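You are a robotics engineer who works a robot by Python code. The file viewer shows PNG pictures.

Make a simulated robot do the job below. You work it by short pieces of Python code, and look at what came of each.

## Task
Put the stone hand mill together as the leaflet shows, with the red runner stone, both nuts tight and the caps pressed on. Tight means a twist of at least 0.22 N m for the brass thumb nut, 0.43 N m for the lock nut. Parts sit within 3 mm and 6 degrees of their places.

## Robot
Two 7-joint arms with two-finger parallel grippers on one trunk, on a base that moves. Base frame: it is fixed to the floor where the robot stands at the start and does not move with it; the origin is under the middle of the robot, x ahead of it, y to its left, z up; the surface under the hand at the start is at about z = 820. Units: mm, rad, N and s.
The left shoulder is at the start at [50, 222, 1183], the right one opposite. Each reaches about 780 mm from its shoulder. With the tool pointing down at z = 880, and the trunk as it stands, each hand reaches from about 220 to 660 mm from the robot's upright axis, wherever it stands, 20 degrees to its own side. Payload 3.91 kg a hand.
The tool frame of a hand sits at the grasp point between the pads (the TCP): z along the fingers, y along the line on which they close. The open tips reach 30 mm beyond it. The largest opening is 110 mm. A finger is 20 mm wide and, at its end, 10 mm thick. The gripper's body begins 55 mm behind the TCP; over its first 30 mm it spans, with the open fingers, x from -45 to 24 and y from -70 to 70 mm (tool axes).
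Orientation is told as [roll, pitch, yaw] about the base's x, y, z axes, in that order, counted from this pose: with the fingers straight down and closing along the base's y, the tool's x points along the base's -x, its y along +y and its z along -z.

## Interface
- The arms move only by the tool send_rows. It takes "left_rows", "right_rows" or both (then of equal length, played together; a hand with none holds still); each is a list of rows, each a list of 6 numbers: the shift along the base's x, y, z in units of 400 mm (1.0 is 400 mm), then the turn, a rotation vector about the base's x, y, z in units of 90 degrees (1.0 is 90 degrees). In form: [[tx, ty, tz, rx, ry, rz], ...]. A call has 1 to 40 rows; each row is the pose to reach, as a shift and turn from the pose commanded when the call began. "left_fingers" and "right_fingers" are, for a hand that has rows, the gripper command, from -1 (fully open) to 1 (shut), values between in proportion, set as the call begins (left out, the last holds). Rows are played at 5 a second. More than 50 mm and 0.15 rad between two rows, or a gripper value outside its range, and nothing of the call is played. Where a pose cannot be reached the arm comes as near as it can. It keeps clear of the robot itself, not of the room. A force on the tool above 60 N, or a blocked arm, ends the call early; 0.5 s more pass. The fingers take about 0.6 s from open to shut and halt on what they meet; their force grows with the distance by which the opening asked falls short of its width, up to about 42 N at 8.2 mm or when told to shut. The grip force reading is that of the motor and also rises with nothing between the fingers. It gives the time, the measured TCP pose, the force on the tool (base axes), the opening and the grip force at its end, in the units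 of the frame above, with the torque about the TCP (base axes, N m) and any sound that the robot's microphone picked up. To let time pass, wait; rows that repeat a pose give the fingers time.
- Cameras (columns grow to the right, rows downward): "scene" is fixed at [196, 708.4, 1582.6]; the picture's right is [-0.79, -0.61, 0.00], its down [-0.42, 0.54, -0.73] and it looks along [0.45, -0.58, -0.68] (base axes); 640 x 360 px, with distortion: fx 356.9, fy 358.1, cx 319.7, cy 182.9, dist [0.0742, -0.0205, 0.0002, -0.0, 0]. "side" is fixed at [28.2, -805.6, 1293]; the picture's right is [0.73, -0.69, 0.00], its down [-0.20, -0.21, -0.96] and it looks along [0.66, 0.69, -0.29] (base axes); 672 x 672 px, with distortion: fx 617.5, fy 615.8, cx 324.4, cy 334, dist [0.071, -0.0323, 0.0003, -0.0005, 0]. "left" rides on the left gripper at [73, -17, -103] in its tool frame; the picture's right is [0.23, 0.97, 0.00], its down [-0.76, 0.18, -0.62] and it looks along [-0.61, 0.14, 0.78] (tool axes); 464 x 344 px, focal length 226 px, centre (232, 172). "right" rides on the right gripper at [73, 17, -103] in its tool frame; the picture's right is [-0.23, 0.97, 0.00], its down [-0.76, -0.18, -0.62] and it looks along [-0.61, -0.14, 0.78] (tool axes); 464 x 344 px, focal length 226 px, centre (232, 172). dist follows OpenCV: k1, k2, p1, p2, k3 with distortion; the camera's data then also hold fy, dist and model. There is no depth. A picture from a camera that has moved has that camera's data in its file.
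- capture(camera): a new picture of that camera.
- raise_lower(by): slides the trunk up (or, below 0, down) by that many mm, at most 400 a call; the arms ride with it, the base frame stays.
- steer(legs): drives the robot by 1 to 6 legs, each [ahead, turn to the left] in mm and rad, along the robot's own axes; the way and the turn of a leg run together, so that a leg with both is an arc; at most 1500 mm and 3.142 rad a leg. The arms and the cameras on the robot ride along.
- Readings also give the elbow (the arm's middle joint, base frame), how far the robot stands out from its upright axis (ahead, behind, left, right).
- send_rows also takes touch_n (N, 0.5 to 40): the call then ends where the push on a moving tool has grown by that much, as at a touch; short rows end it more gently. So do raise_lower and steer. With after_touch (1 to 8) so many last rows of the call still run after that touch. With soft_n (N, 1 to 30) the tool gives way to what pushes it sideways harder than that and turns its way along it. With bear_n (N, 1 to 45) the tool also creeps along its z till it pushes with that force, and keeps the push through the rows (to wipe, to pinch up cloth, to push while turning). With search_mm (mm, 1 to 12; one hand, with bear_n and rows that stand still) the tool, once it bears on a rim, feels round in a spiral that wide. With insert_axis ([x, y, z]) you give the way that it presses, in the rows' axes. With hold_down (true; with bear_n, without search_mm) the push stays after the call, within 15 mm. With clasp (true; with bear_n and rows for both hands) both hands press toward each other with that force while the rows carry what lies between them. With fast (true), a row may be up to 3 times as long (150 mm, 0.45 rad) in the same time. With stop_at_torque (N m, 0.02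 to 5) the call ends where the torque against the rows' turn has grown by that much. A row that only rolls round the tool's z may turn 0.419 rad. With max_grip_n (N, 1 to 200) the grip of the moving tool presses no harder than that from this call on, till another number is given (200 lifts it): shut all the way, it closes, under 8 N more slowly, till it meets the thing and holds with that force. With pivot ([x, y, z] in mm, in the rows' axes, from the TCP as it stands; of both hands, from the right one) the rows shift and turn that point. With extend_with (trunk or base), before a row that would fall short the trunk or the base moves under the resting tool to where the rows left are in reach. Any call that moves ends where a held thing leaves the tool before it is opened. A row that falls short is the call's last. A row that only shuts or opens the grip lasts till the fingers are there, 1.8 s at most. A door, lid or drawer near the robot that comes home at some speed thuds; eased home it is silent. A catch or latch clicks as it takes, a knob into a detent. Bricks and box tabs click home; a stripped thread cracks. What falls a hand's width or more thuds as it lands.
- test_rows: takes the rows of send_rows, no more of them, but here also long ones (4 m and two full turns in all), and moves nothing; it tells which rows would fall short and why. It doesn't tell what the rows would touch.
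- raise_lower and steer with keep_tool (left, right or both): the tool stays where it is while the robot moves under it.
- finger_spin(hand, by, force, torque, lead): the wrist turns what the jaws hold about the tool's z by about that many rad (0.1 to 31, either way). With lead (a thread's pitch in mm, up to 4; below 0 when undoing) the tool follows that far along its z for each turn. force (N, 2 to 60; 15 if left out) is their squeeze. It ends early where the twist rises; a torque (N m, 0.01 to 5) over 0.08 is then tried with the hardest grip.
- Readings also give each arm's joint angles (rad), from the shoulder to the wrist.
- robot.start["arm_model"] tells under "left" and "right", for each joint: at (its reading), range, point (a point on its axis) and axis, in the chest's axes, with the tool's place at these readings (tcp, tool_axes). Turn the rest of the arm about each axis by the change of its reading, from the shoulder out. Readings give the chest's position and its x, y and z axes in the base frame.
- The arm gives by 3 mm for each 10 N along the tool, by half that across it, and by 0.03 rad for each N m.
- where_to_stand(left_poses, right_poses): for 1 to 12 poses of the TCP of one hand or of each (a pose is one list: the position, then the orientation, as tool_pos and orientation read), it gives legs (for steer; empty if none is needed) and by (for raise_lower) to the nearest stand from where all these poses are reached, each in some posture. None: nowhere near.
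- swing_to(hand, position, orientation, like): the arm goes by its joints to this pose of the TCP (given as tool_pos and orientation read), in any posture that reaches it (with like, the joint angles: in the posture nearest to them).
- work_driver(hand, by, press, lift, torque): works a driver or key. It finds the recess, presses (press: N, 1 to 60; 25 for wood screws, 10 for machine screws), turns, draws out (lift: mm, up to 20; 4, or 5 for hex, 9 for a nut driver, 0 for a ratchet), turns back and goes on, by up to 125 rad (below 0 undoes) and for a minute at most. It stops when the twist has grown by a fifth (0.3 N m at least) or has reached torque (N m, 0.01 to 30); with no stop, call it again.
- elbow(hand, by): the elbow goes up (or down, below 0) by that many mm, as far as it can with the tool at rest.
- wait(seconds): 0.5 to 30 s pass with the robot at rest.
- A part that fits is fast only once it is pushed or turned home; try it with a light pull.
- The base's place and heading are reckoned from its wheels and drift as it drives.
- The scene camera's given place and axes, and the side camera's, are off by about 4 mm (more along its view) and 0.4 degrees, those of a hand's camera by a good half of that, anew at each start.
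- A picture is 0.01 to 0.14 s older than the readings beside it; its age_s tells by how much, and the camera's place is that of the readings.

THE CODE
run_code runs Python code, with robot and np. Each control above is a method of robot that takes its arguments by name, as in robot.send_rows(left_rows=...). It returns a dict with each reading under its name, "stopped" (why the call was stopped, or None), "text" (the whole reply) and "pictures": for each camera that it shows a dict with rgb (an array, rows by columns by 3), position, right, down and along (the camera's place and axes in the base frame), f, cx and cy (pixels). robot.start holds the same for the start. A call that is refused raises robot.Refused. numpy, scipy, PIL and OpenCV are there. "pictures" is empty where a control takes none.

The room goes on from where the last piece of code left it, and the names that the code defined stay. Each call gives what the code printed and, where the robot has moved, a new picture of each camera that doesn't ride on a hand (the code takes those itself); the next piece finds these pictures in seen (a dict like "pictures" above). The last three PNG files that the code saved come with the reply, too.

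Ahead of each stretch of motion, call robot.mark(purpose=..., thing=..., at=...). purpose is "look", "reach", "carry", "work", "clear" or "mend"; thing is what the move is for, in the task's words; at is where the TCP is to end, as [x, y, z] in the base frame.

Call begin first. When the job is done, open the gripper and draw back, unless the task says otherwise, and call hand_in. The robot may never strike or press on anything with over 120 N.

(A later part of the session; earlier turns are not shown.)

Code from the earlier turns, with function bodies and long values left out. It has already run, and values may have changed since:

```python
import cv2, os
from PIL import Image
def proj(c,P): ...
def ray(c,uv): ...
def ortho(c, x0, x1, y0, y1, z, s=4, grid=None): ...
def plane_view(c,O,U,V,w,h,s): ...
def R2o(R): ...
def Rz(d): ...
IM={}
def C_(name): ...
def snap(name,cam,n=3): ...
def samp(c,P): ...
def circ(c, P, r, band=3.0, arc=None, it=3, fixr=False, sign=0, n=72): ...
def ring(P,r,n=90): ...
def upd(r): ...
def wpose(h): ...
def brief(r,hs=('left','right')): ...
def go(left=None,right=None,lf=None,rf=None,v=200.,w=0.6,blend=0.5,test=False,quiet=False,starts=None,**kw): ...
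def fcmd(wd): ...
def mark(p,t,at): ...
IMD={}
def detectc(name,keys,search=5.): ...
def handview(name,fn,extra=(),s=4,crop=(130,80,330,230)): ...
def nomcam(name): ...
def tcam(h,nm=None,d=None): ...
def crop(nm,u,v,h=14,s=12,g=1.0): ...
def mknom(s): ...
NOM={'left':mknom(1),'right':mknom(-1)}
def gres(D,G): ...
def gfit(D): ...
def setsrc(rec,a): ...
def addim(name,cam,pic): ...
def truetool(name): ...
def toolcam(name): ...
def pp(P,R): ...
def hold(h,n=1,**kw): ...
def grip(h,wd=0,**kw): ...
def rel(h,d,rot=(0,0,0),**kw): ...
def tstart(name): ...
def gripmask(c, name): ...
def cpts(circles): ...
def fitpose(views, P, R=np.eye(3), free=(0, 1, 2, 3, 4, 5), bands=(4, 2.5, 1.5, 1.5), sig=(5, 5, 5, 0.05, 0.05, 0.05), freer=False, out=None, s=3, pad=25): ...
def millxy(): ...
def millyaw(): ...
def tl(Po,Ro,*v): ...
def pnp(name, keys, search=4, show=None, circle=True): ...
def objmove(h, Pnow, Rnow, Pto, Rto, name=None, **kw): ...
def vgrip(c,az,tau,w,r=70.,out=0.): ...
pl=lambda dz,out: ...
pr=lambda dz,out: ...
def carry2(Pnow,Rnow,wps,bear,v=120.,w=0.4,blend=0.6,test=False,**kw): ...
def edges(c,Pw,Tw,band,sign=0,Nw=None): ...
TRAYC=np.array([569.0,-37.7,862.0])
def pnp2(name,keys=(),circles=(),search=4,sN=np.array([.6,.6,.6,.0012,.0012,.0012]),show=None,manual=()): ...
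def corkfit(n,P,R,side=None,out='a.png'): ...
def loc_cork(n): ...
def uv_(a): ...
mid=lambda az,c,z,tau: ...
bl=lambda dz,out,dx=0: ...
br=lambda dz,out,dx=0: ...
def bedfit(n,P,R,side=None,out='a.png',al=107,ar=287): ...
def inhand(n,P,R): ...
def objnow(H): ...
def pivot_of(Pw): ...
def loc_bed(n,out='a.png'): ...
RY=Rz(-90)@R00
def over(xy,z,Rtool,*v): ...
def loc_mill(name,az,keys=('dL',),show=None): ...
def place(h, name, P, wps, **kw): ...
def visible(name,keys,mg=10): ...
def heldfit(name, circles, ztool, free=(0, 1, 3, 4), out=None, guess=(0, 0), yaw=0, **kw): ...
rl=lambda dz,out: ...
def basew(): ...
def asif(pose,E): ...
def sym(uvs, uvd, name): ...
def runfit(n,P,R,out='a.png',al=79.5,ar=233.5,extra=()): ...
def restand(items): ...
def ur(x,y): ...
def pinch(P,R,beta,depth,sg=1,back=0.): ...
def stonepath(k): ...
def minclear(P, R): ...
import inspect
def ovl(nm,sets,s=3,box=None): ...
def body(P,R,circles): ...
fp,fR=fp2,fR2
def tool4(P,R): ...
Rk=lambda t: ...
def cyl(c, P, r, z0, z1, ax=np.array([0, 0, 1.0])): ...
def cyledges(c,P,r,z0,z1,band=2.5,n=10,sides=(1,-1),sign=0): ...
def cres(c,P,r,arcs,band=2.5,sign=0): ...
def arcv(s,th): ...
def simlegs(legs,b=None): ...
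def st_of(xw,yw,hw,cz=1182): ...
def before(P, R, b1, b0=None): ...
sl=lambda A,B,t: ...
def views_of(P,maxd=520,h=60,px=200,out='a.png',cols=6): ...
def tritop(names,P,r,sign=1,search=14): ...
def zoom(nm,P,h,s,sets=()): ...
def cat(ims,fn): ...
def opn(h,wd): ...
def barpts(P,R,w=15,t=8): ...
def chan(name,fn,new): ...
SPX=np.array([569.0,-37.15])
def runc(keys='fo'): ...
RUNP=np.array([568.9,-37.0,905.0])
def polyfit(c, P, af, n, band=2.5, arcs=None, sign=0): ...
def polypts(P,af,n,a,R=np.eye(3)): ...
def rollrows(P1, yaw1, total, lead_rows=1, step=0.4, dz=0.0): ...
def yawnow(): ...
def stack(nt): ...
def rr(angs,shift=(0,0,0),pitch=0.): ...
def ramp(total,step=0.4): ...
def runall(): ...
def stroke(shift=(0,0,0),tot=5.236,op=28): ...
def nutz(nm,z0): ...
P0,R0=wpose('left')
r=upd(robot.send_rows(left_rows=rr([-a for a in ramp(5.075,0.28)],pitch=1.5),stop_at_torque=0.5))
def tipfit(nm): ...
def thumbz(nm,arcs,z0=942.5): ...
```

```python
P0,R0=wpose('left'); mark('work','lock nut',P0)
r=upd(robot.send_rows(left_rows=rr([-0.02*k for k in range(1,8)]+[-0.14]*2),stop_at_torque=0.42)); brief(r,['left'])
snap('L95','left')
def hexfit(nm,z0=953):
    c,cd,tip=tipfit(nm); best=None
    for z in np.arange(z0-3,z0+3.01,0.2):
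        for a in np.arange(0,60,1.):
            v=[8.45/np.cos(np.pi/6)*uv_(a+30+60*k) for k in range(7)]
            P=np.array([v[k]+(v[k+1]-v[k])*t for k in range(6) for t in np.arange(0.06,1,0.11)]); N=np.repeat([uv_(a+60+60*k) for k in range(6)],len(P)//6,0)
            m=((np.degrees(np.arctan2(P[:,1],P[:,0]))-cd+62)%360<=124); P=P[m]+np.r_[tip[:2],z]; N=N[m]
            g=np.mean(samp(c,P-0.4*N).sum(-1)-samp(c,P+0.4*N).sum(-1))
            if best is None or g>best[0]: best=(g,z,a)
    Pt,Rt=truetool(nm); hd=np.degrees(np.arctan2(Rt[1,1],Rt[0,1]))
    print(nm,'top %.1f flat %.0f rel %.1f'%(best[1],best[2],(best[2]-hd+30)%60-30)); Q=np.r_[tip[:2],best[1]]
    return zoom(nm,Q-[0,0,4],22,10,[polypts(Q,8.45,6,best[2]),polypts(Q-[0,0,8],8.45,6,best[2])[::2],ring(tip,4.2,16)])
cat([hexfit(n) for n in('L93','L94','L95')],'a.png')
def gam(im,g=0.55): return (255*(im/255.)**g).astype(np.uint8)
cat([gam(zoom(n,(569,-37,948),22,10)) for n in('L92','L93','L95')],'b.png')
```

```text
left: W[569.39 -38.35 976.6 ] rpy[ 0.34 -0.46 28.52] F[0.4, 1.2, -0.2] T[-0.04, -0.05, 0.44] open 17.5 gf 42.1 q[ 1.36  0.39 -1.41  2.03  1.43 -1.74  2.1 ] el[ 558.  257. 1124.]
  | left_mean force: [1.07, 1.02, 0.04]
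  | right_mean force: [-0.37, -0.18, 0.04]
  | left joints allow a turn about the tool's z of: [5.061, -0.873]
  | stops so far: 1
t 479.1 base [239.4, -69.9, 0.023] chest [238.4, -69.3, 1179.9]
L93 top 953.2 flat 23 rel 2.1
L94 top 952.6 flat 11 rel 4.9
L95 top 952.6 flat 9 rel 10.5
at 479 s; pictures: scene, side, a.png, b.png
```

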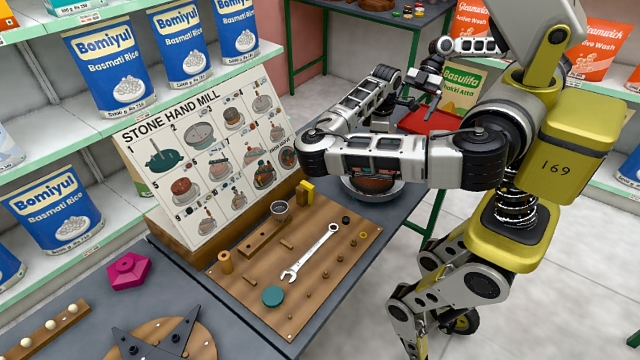

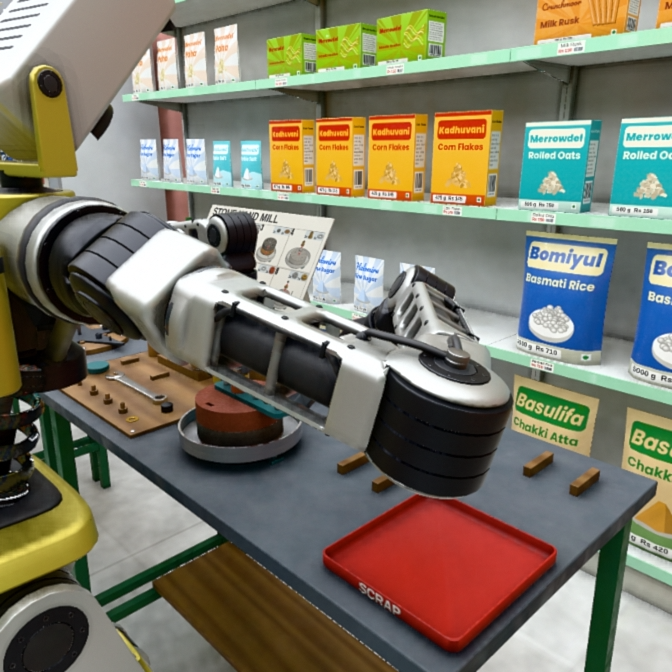

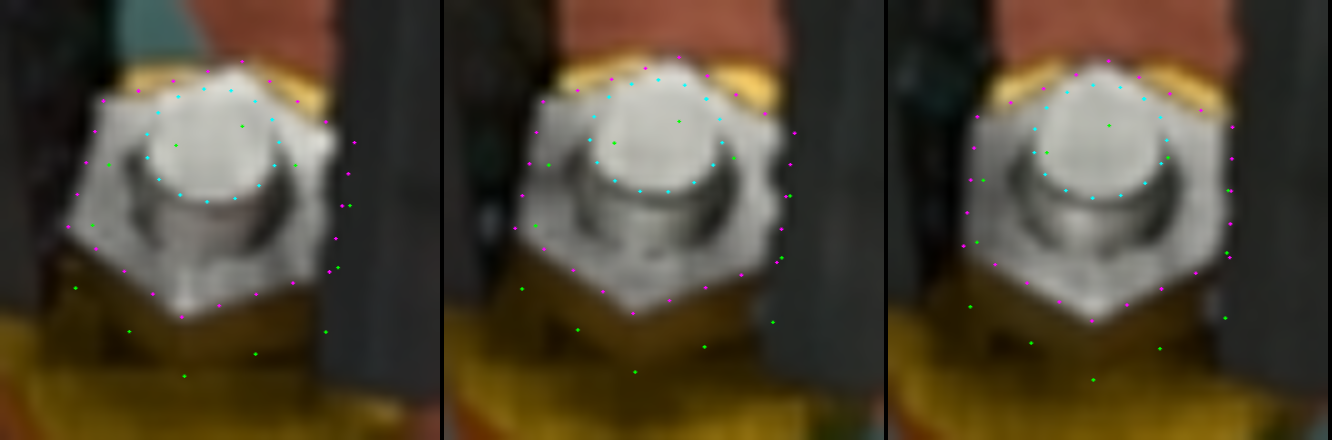

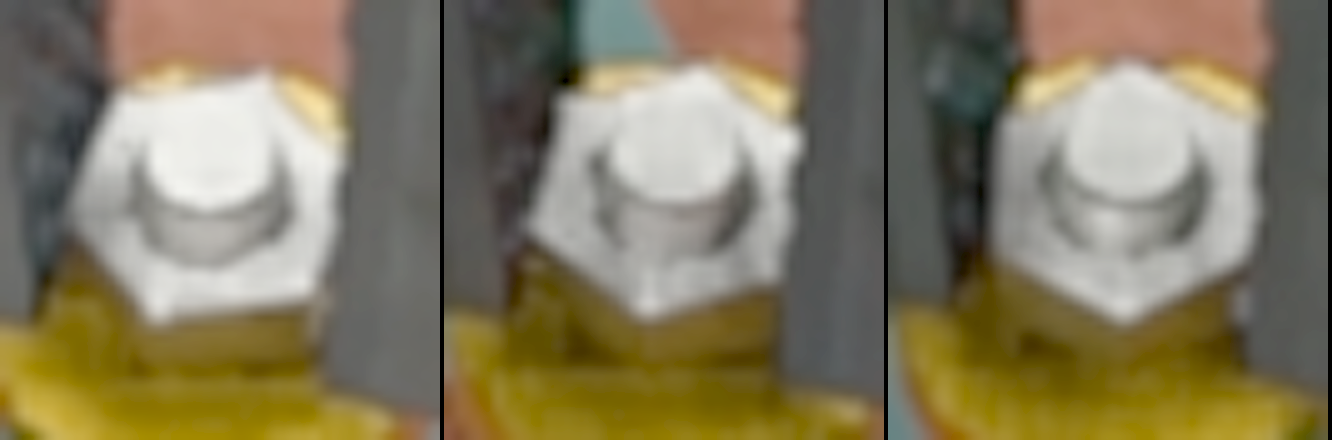

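```python
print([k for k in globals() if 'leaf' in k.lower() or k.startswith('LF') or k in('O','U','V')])
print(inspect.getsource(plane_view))
c=C_('sc75')
def onleaf(c,uv):
    d=ray(c,uv); d=d[1] if isinstance(d,tuple) else d; n=np.array([1,0,-0.566]); t=((np.array([738,0,894])-c['position'])@n)/(d@n); return c['position']+t*d
P8=onleaf(C_('sc48'),(150+385/3,60+205/3)); print(P8)
out=[]
for nm in IM:
    if IM[nm]['cam'] not in NOM: continue
    try: c=C_(nm)
    except Exception: continue
    d=P8-c['position']
    if d@c['along']<30: continue
    u,v=proj(c,P8); H,W=c['rgb'].shape[:2]
    if not(8<u<W-8 and 8<v<H-8): continue
    if 'open' in IM[nm] and gripmask(c,nm)[int(v),int(u)]: continue
    n=np.array([-1,0,0.566]); n/=np.linalg.norm(n); out.append((np.linalg.norm(d)/np.sqrt(max(0.05,-(d@n)/np.linalg.norm(d))),nm))
out.sort(); print(out[:8])
Vv=np.array([-0.566,0,-1]); Vv/=np.linalg.norm(Vv); Uu=np.array([0,-1.,0])
ims=[plane_view(C_(nm),P8-60*Uu-65*Vv,Uu,Vv,120,120,4) for _,nm in out[:3]]
cat(ims,'a.png')
snap('sc95','scene',12); cat([zoom('sc95',(480,415,830),30,12),zoom('R94',(480,440,830),14,24)],'b.png')
```

```text
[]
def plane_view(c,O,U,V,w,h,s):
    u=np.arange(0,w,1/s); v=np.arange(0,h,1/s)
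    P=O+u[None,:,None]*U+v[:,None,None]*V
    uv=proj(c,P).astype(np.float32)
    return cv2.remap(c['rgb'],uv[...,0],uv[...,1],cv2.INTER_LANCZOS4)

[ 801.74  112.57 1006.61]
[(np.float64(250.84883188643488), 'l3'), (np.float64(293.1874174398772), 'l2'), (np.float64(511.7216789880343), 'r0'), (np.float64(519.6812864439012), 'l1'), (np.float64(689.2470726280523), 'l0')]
at 479 s; pictures: a.png, b.png
```

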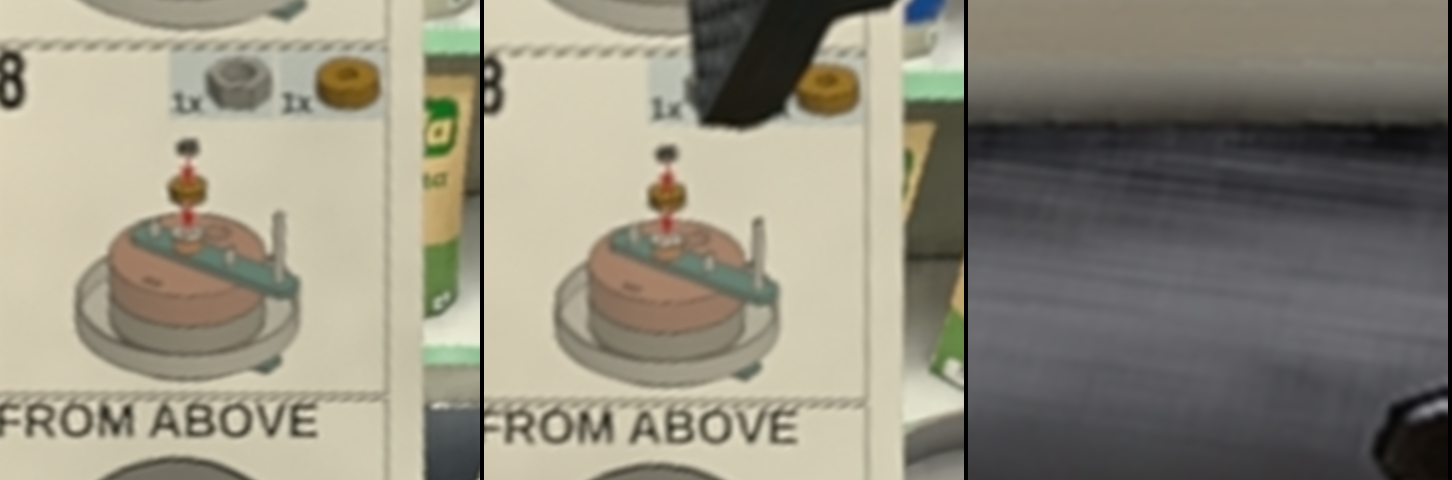

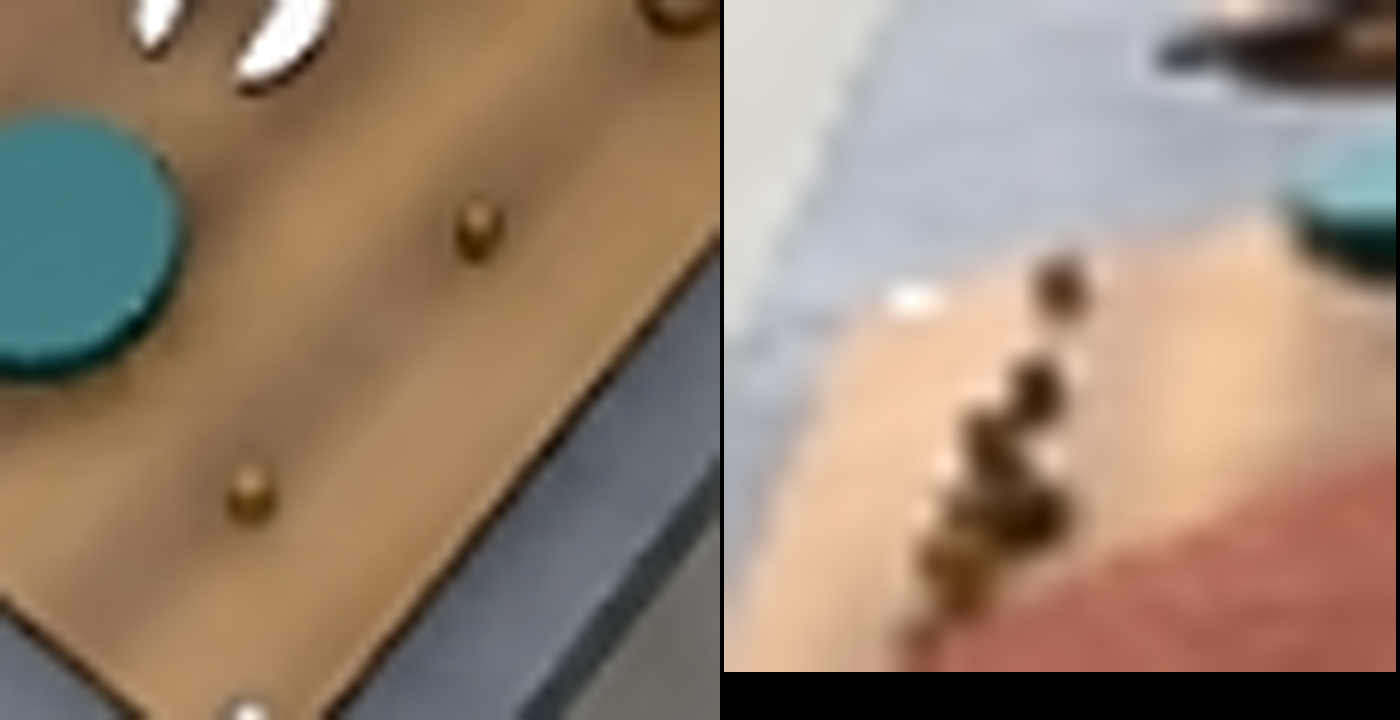

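```python
def underside(nm,P,R,h=75,s=4,g=3.):
    c=C_(nm); O=P-32*R[:,2]-h*R[:,0]+h*R[:,1]; im=plane_view(c,O,R[:,0],-R[:,1],2*h,2*h,s).astype(np.float32)
    im=np.clip(im*g,0,255).astype(np.uint8)
    for r in(10.2,14,70): cv2.circle(im,(h*s,h*s),int(r*s),(0,255,0),1) if r==70 else None
    cv2.drawMarker(im,(h*s,h*s),(0,255,255),cv2.MARKER_CROSS,8); return im
print([k for k in IM if k[1:] in('45','46','47','48','49') or k[2:] in ('47','48')])
cat([underside(n,np.array([588.3,-102.5,926.6]),fR,s=3,g=4) for n in('l47','L48','L49') if n in IM],'a.png')
c=C_('L59')
for z in(898,900,902,904):
    print(z,circ(c,np.r_[568.8,-36.6,z],8.4,1.5,arc=(-10,190),sign=-1),circ(c,np.r_[568.8,-36.6,z],6.2,1.5,arc=(20,160),sign=1))
cat([zoom('L59',(569,-37,905),18,18,[ring(np.r_[568.73,-36.44,902],8.4,30),ring(np.r_[568.73,-36.44,905],10.3,30),ring(np.r_[568.73,-36.44,898.5],8.4,30)]),gam(zoom('L56',(520,10,875),40,8),0.45)],'b.png')
```

```text
['l45', 'r45', 'l46', 'r46', 'l47', 'r47', 'sd47', 'sc47', 'sc48', 'sd48', 'L48', 'R48', 'L49', 'R49']
898 (array([569.22, -37.53, 898.  ]), np.float64(8.617237468602621), 0.05950845409927652) (array([569.25, -37.66, 898.  ]), np.float64(6.543130492018778), 0.04197458238468954)
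900 (array([569. , -37.2, 900. ]), np.float64(8.521494485154276), 0.05866582080624205) (array([569.03, -37.33, 900.  ]), np.float64(6.470956970792811), 0.04163065676993494)
902 (array([568.78, -36.88, 902.  ]), np.float64(8.425756073341955), 0.057997789520704224) (array([568.81, -37.01, 902.  ]), np.float64(6.398766630379335), 0.04127520253502892)
904 (array([568.56, -36.55, 904.  ]), np.float64(8.330051697766446), 0.05738632765016671) (array([568.58, -36.68, 904.  ]), np.float64(6.326530703975477), 0.040988042215131415)
at 479 s; pictures: a.png, b.png
```

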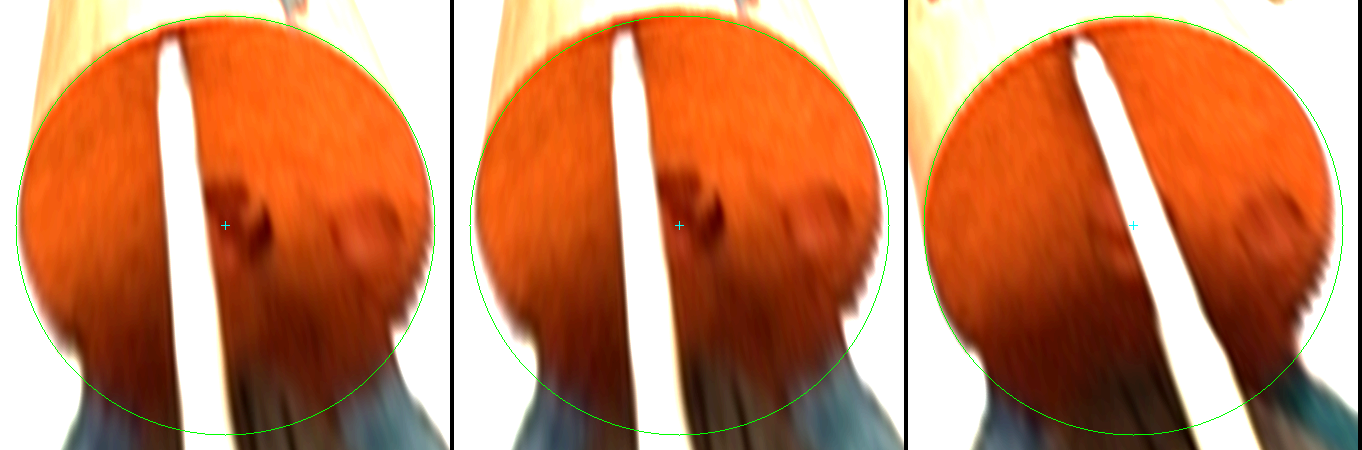

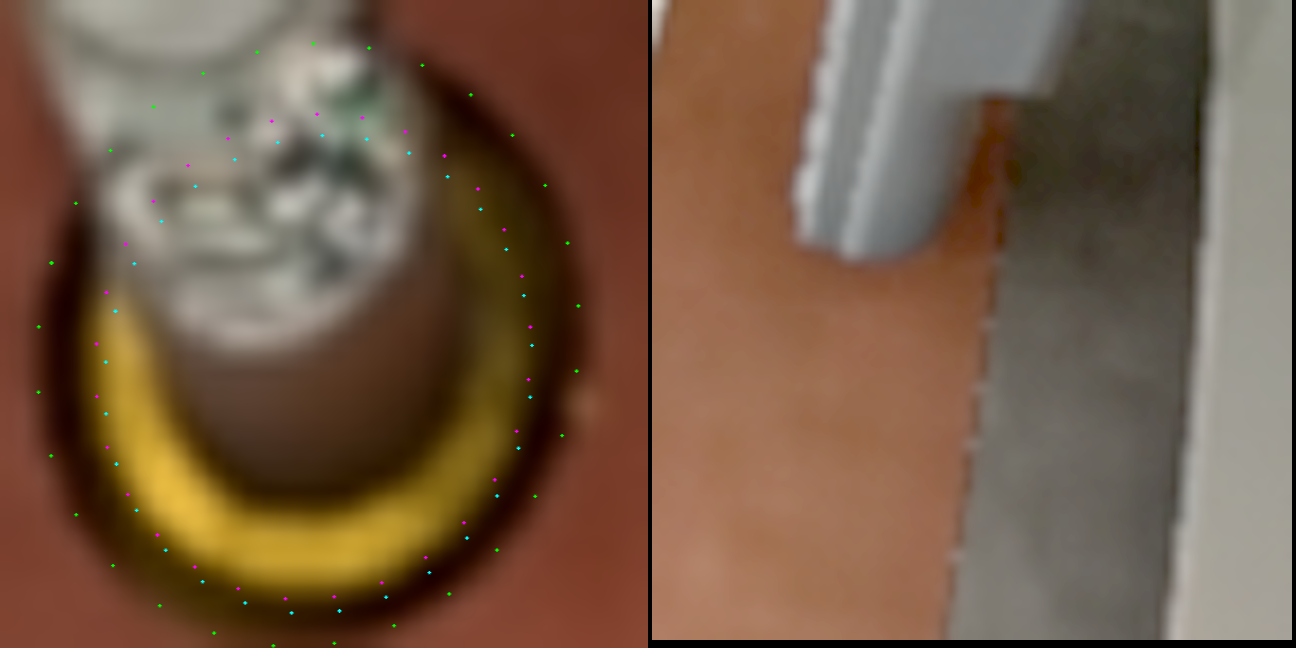

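```python
r=upd(robot.send_rows(left_rows=rr([-0.03*k for k in range(1,6)]),stop_at_torque=0.3)); brief(r,['left'])
snap('L96','left'); cat([hexfit(n) for n in('L95','L96')],'a.png')
```

```text
left: W[569.39 -38.45 976.6 ] rpy[ 0.17 -0.46 19.99] F[0.7, 0.2, 0.3] T[-0.04, -0.02, 0.34] open 18.4 gf 41.3 q[ 1.36  0.39 -1.41  2.03  1.43 -1.73  1.95] el[ 556.  256. 1127.]
  | left joints allow a turn about the tool's z of: [4.887, -1.047]
  | stops so far: 1
t 480.4 base [239.4, -69.9, 0.023] chest [238.3, -69.4, 1179.9]
L95 top 952.6 flat 9 rel 10.5
L96 top 952.6 flat 11 rel 21.0
at 480 s; pictures: scene, side, a.png
```

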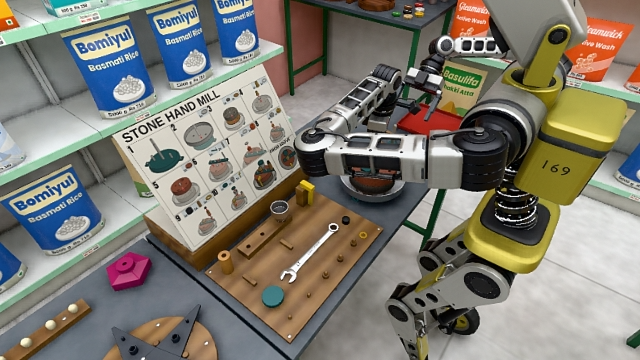

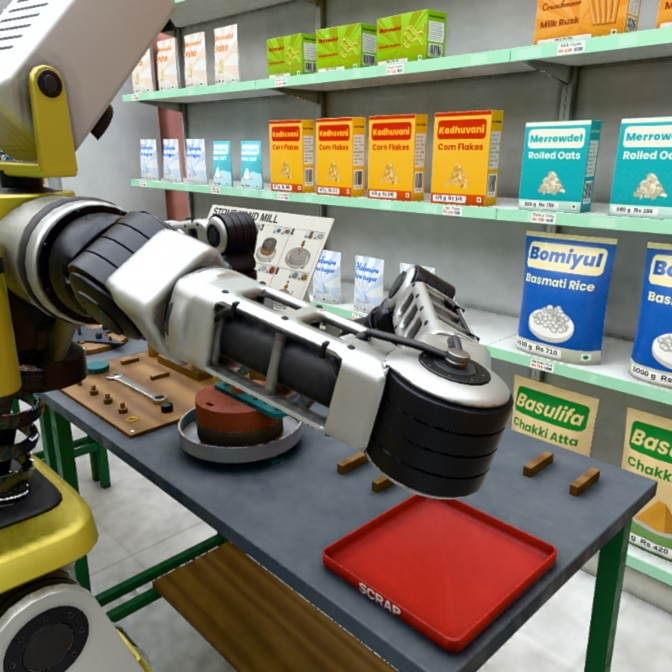

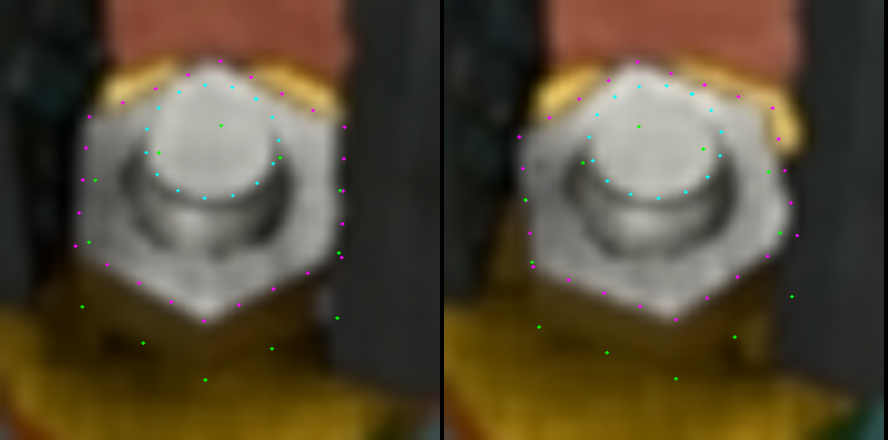

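```python
def og(nm,x0,x1,y0,y1,z,s):
    im=ortho(C_(nm),x0,x1,y0,y1,z,s).copy()
    for y in range(int(np.ceil(y0/10)*10),y1,10): cv2.line(im,(int((y1-y)*s),0),(int((y1-y)*s),8),(0,255,0),1); cv2.putText(im,str(y),(int((y1-y)*s)-12,20),0,0.35,(0,255,0),1)
    for x in range(int(np.ceil(x0/10)*10),x1,10): cv2.line(im,(0,int((x1-x)*s)),(8,int((x1-x)*s)),(0,255,0),1); cv2.putText(im,str(x),(10,int((x1-x)*s)+4),0,0.35,(0,255,0),1)
    cv2.putText(im,nm,(im.shape[1]-40,im.shape[0]-6),0,0.45,(0,255,255),1); return im
ims=[og(n,520,575,300,400,834,6.5) for n in('L62','L65','L72','L76')]
Image.fromarray(np.vstack([np.hstack(ims[:2]),np.hstack(ims[2:])])).save('a.png')
ims=[og(n,525,575,160,260,836,6.5) for n in('L86','L69','L57','l10')]
Image.fromarray(np.vstack([np.hstack(ims[:2]),np.hstack(ims[2:])])).save('b.png')
for n in('L62','L65','L72','L76','L86','L69'): print(n,C_(n)['position'])
cat([gam(zoom('sd83',(550,275,832),42,14),0.8)],'c.png')
```

```text
L62 [661.69 452.9  990.38]
L65 [591.6  443.45 973.18]
L72 [475.99 417.2  983.18]
L76 [438.5  512.58 996.74]
L86 [575.89 216.67 982.11]
L69 [448.52 303.38 990.66]
at 480 s; pictures: a.png, b.png, c.png
```

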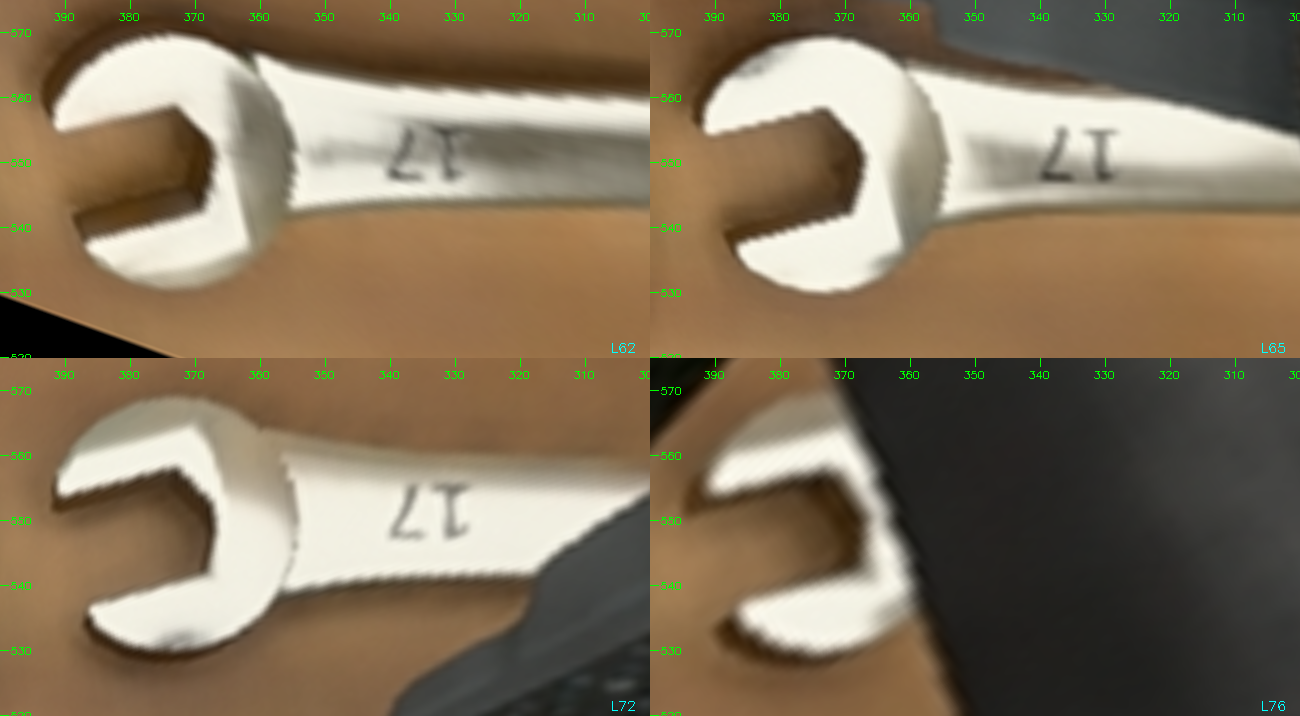

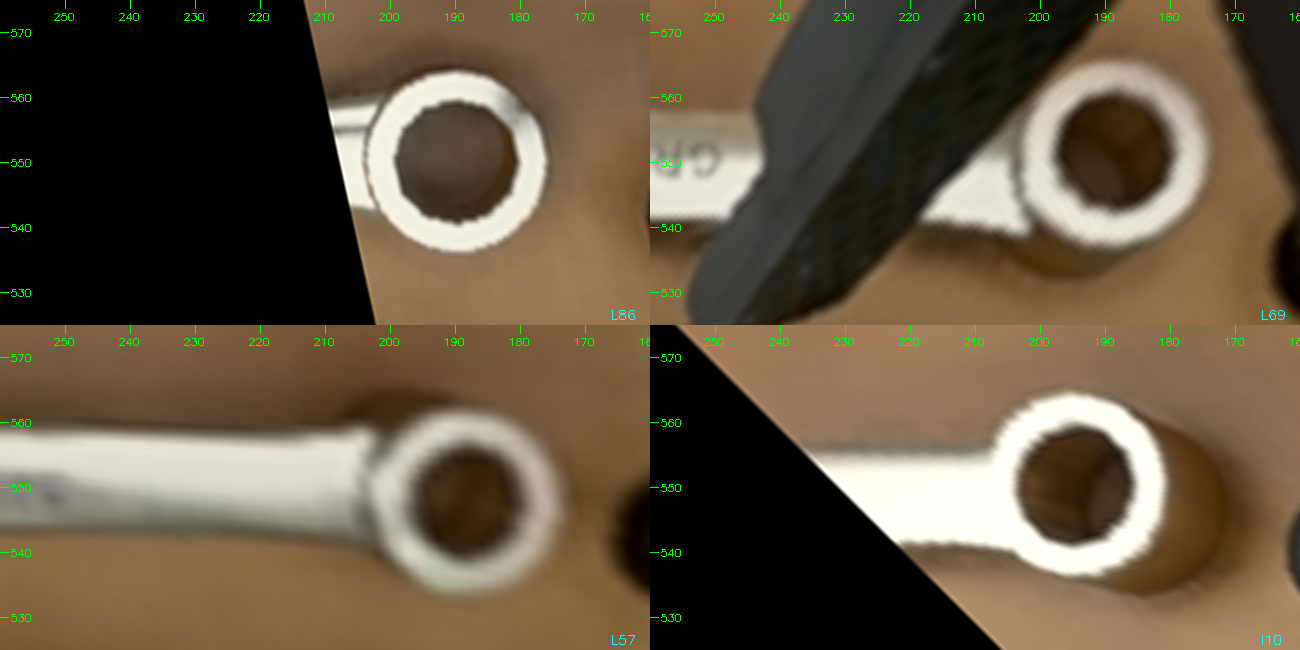

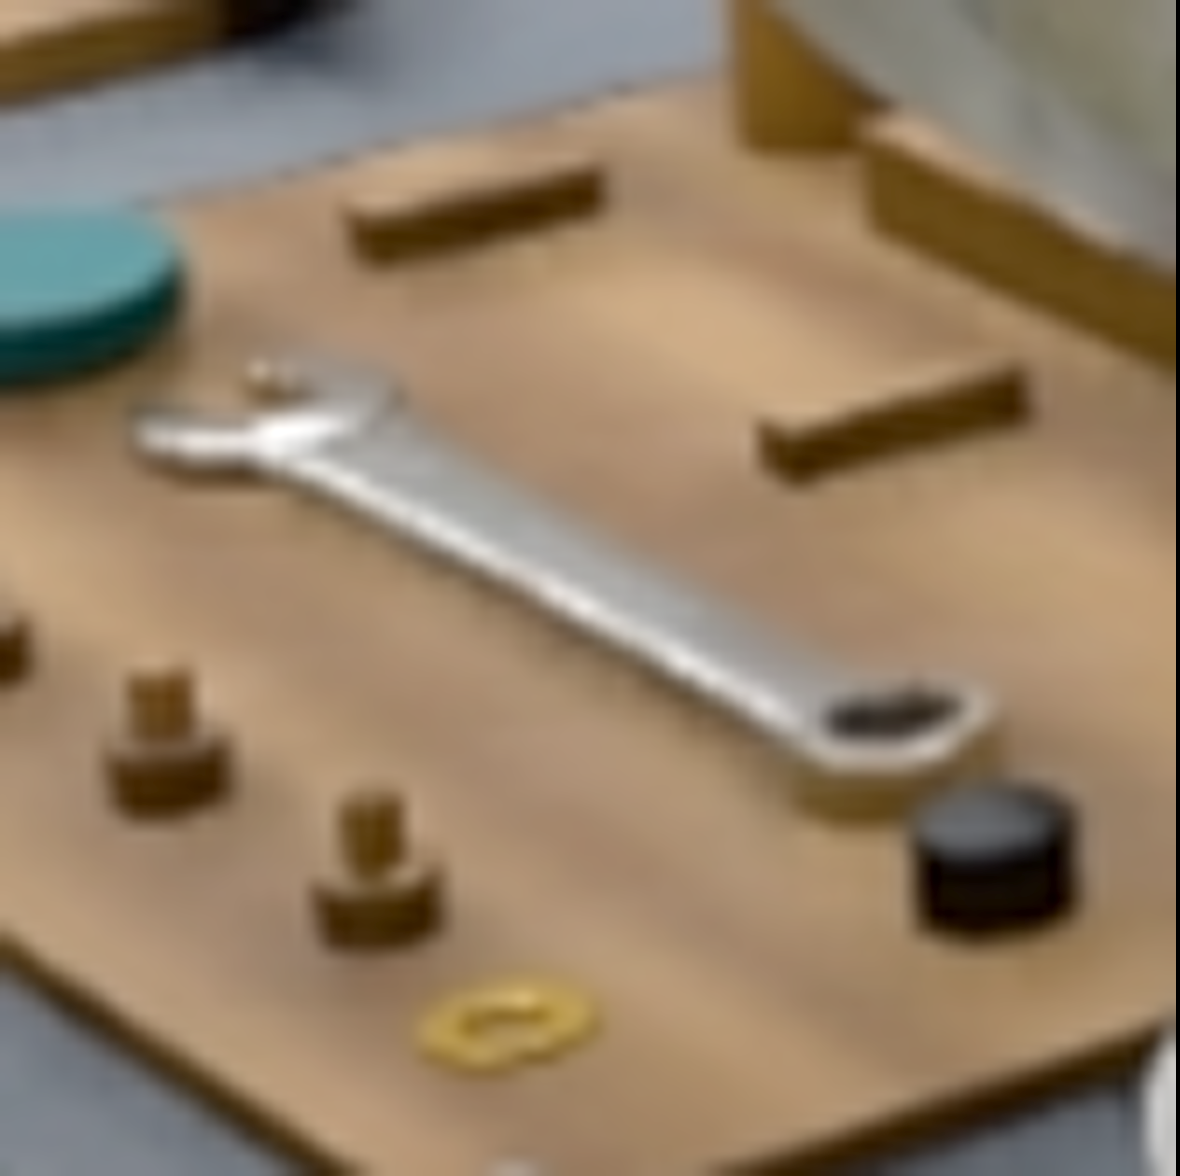

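```python
P0,R0=wpose('left'); mark('clear','lock nut',P0+[0,0,25]); opn('left',32)
snap('L97','left')
Pg=np.array([551.0,324.0,858.4]); Rg=RY
mark('reach','spanner',Pg)
wl=[(P0+[0,0,14],R0,80),(P0+[0,8,28],Rz(-8)@R0,120),((556,200,965),Rz(-85)@R0,200),(Pg+[0,-10,55],Rg,200),(Pg+[0,0,30],Rg,150),(Pg+[0,0,15],Rg,80)]
r=go(left=wl,blend=0.4,w=0.72)
snap('L98','left'); snap('R98','right',8); IMD['R98']=IMD['R57'].copy()
Pt,Rt=truetool('L98'); print(Pt,np.degrees(R2o(Rt)))
cat([og('L98',520,580,295,400,834.3,8)],'a.png')
cat([gam(zoom('L97',(569,-37,945),30,11),0.7),zoom('R98',(569,-37,940),20,16)],'b.png')
```

```text
open 32.3 [0.4, 0.5, -0.1] None
left: W[552.23 325.3  873.5 ] rpy[  0.11   0.11 -89.91] F[0.3, 0.4, -0.5] T[0.0, -0.02, 0.03] open 32.3 gf 0.1 q[ 1.07  1.53 -1.46  2.04  1.36 -1.23 -1.03] el[ 307.  451. 1162.]
  | left joints allow a turn about the tool's z of: [1.92, -4.014]
  | stops so far: 1
t 485.2 base [239.4, -69.9, 0.023] chest [237.2, -69.0, 1177.9]
[553.52 325.12 873.56] [  0.14   0.15 -89.86]
at 485 s; pictures: scene, side, a.png, b.png
```

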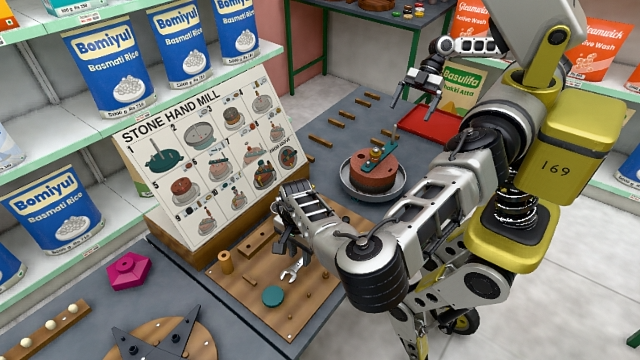

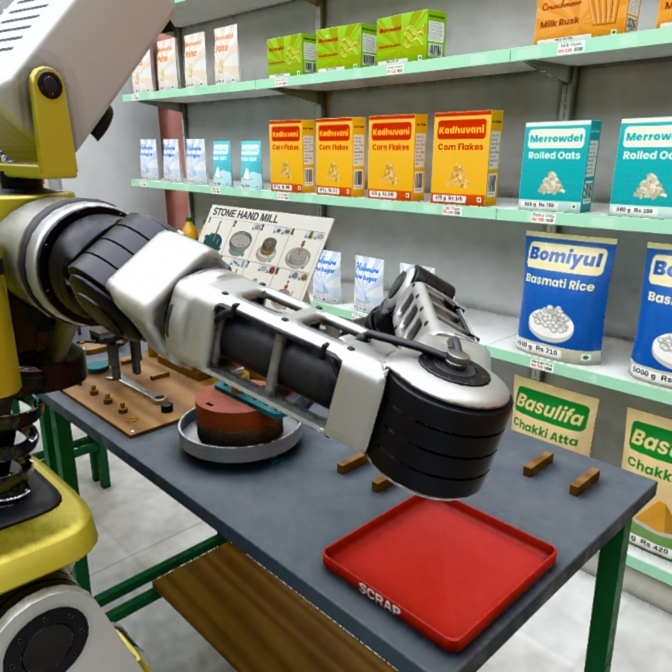

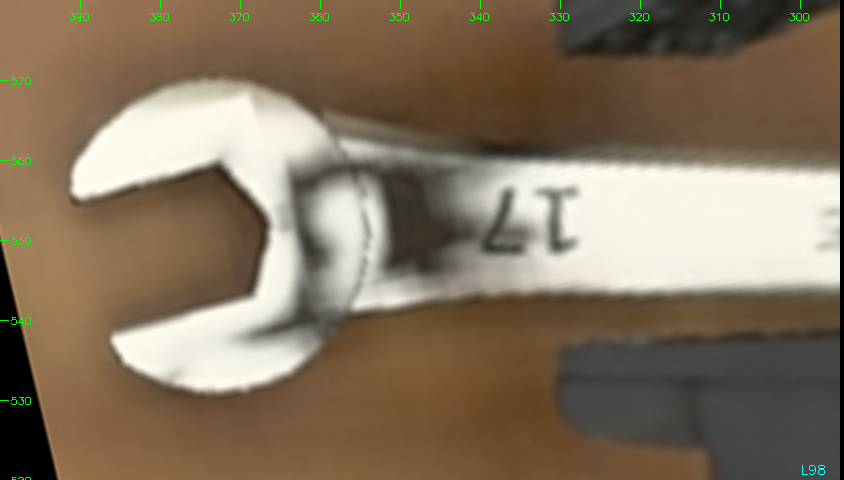

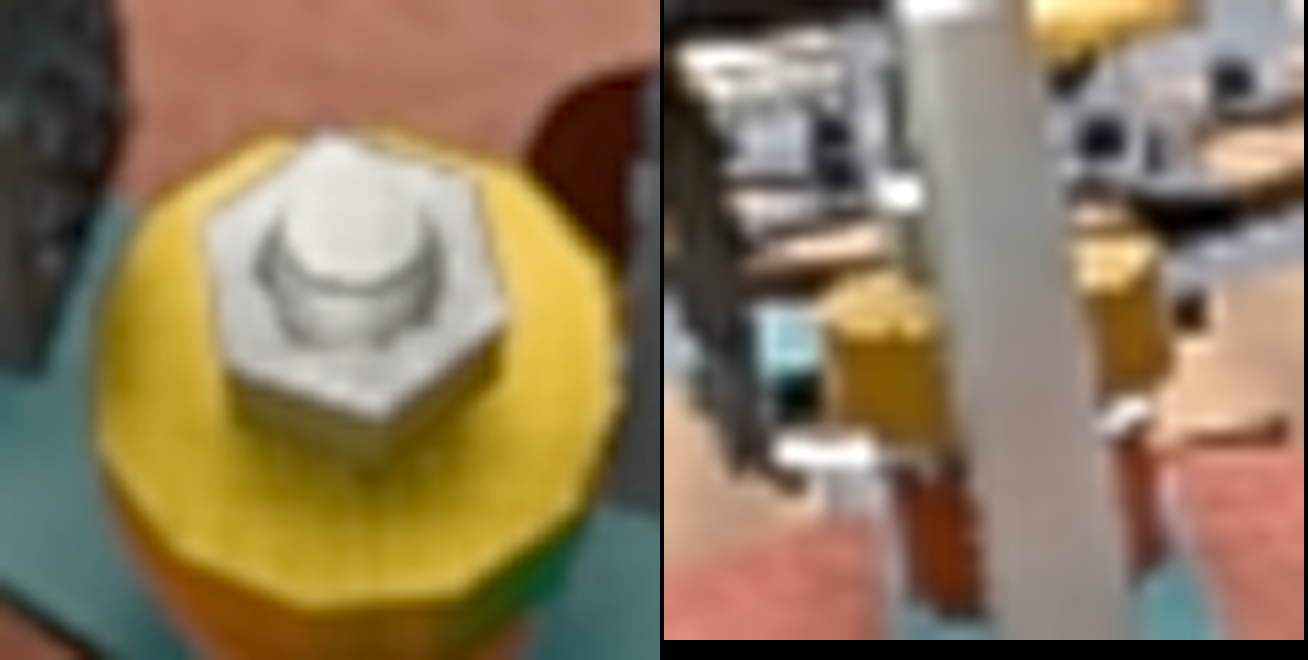

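```python
xy=np.array([552.1,323.5])
r=go(left=[(np.r_[xy,861.5],Rg,25),(np.r_[xy,856],Rg,5)],starts=tstart('L98'),blend=0.2,touch_n=3)
SPN0=wpose('left')
r=grip('left',0,max_grip_n=200)
snap('L99','left'); Pt,Rt=truetool('L99'); print(Pt,np.degrees(R2o(Rt)))
cat([og('L99',520,580,295,400,834.3,8)],'a.png')
```

```text
STOPPED: stopped in row 9 (left hand): the force on the tool changed by as much as was asked; the commanded pose now lies on the row's line, as far along as the tool got
left: W[550.49 323.03 857.6 ] rpy[  0.11   0.11 -89.91] F[-0.2, -1.1, -0.1] T[0.02, -0.01, -0.01] open 32.3 gf 0.2 q[ 1.03  1.51 -1.48  2.02  1.33 -1.19 -1.01] el[ 310.  452. 1161.]
  | left joints allow a turn about the tool's z of: [1.92, -4.014]
  | stops so far: 1
  | stopped in row 9 (left hand): the force on the tool changed by as much as was asked; the commanded pose now lies on the row's line, as far along as the tool got
t 487.4 base [239.4, -69.9, 0.023] chest [237.2, -69.0, 1177.9]
left: W[550.49 323.03 857.5 ] rpy[  0.11   0.11 -89.91] F[-0.6, 0.5, -0.1] T[-0.01, -0.01, 0.03] open 19.3 gf 41.8 q[ 1.03  1.51 -1.48  2.02  1.33 -1.19 -1.01] el[ 310.  452. 1161.]
  | left_mean force: [0.13, -0.06, 0.03]
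  | right_mean force: [0.07, 0.35, -0.18]
  | left joints allow a turn about the tool's z of: [1.92, -4.014]
  | stops so far: 1
t 487.9 base [239.4, -69.9, 0.023] chest [237.2, -69.0, 1177.9]
[551.97 323.06 858.38] [  0.18   0.1  -89.88]
at 488 s; pictures: scene, side, a.png
```

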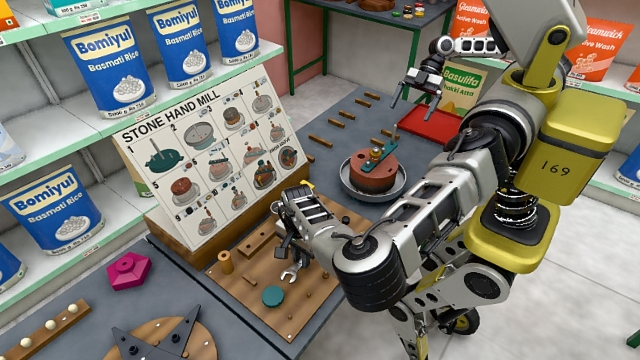

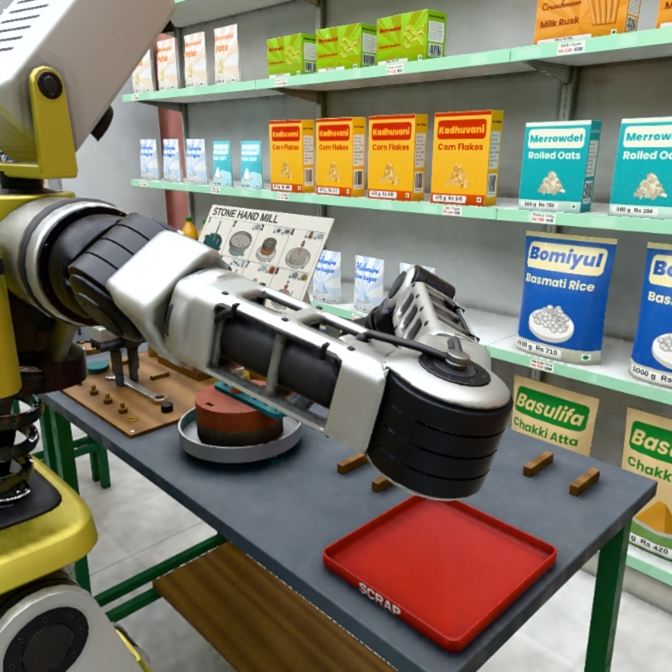

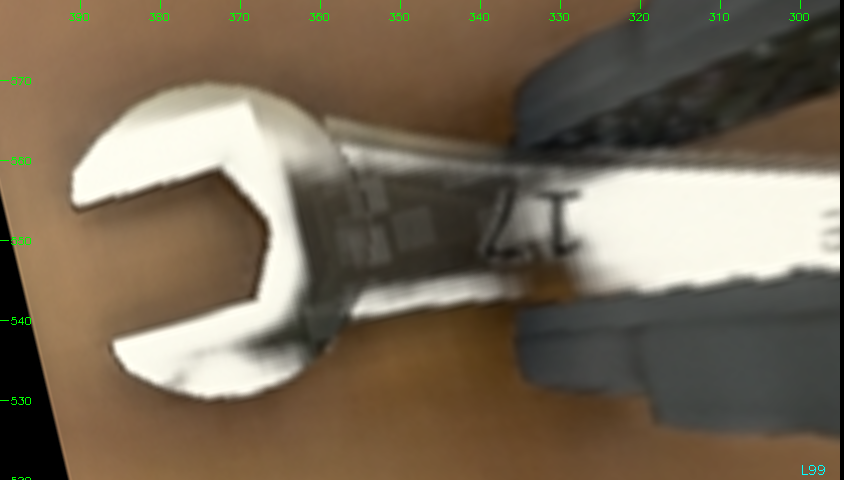

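```python
JAW=np.array([[554.0,390.3],[559.0,372.5],[552.3,366.2],[542.5,367.8],[537.6,385.7]]); JT=(np.c_[JAW,np.full(5,834.3)]-Pt)@Rt
JC=Rt.T@(np.array([549.45,374.9,834.3])-Pt); print(JC)
def jawpts(Pt,Rt): return Pt+np.array([JT[k]+(JT[k+1]-JT[k])*t for k in range(4) for t in np.linspace(0,1,7)])@Rt.T
P0,R0=wpose('left'); mark('carry','spanner',(502,-81,975))
r=go(left=[(P0+[0,0,30],R0,50)],blend=0.4)
snap('L100','left'); Pt,Rt=truetool('L100')
cat([zoom('L100',Pt+Rt@JC,50,7,[jawpts(Pt,Rt)])],'a.png')
print(hexfit('L97').shape)
```

```text
[51.81 -2.48 24.16]
left: W[550.2  323.73 887.  ] rpy[  0.11   0.23 -89.91] F[-0.7, -0.2, -1.0] T[0.05, 0.02, -0.01] open 19.3 gf 42.3 q[ 1.08  1.55 -1.43  2.07  1.38 -1.27 -1.02] el[ 299.  452. 1169.]
  | left joints allow a turn about the tool's z of: [1.92, -4.014]
  | stops so far: 1
t 489.2 base [239.4, -69.9, 0.023] chest [237.2, -68.9, 1177.9]
L97 top 952.6 flat 11 rel 22.0
(440, 440, 3)
at 489 s; pictures: scene, side, a.png
```

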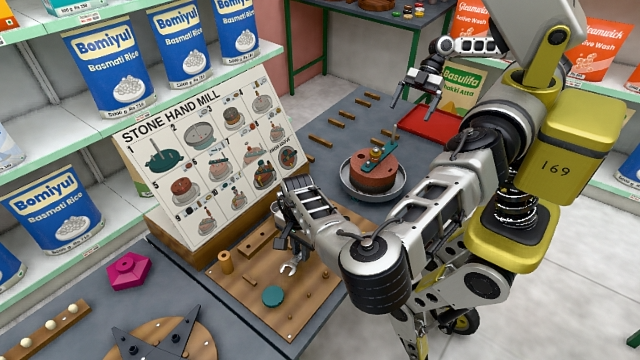

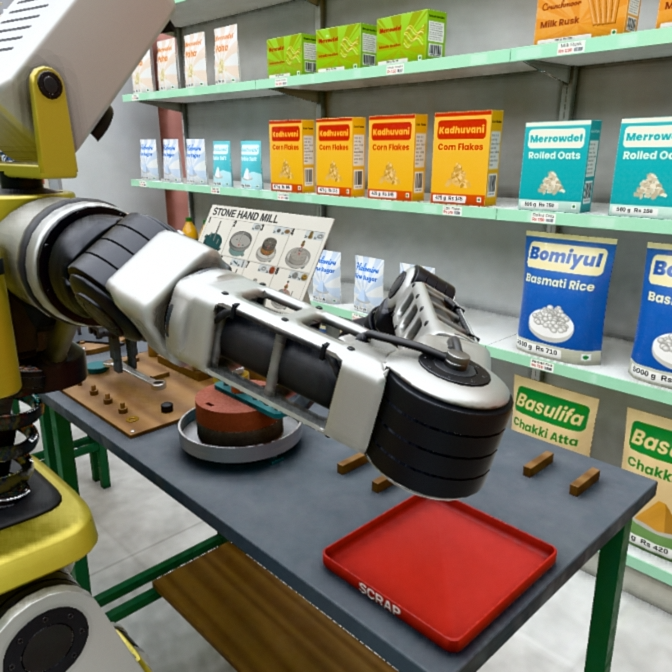

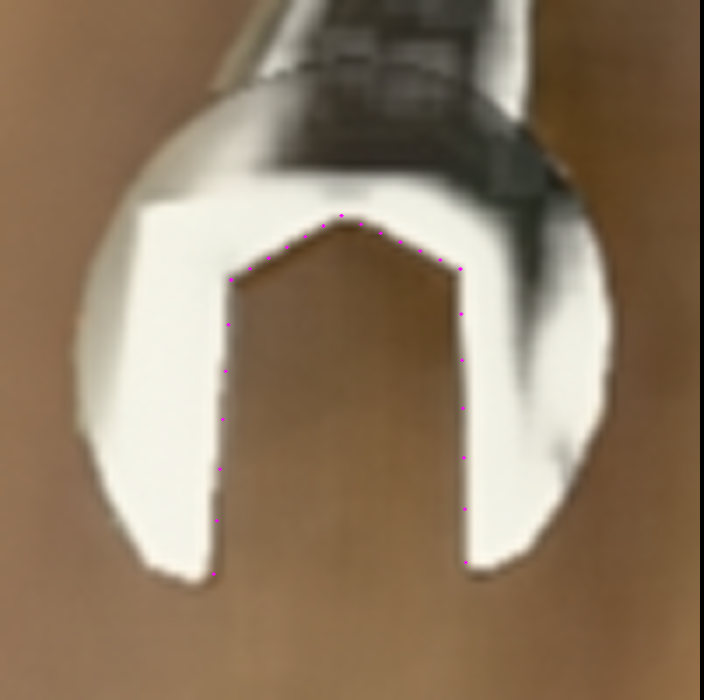

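```python
phi=40.7; Rs=Rz(phi-105.3)@RY; NUT=np.r_[SPX,951.5]
def spn(back,dz=0,R=None): R=Rs if R is None else R; return NUT-back*uv_(phi)+[0,0,dz]-R@JC
P0,R0=wpose('left')
wl=[(P0+[-8,-20,45],Rz(-12)@RY,160),((505,170,975),Rz(-52)@RY,200),((482,0,992),Rs,200),(spn(52,12),Rs,170),(spn(42,1),Rs,80),(spn(23),Rs,45)]
print(wl[-1][0]); t=go(left=wl,blend=0.4,test=True)
if 'every row' in t['text']:
    mark('carry','spanner',wl[-1][0]); r=go(left=wl,blend=0.4)
    snap('L101','left'); snap('R101','right'); IMD['R101']=IMD['R57'].copy()
    Pt,Rt=truetool('L101'); print(Pt,np.degrees(R2o(Rt)))
    S=[jawpts(Pt,Rt),np.vstack([polypts(np.r_[SPX,952.7],8.45,6,11),polypts(np.r_[SPX,942.5],16.15,12,9)]),np.vstack([ring(RUNP,70.15),ring(TRAYC,100.2)])]
    cat([ovl('L101',S,3.2,(100,0,340,200)),zoom('R101',(555,-50,945),26,11)],'a.png')
```

```text
[505.83 -76.61 975.66]
20 rows: every row is in reach
left: W[506.13 -76.77 976.1 ] rpy[   0.     -0.11 -154.71] F[0.1, -0.8, -1.3] T[-0.04, -0.06, 0.03] open 19.3 gf 42.2 q[ 1.41  0.23 -1.48  2.13  1.47 -1.7  -0.83] el[ 571.  211. 1130.]
  | left joints allow a turn about the tool's z of: [2.094, -3.84]
  | stops so far: 1
t 493.6 base [239.4, -69.9, 0.023] chest [237.3, -68.9, 1177.5]
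[506.79 -77.43 976.3 ] [  -0.07   -0.11 -154.66]
at 494 s; pictures: scene, side, a.png
```

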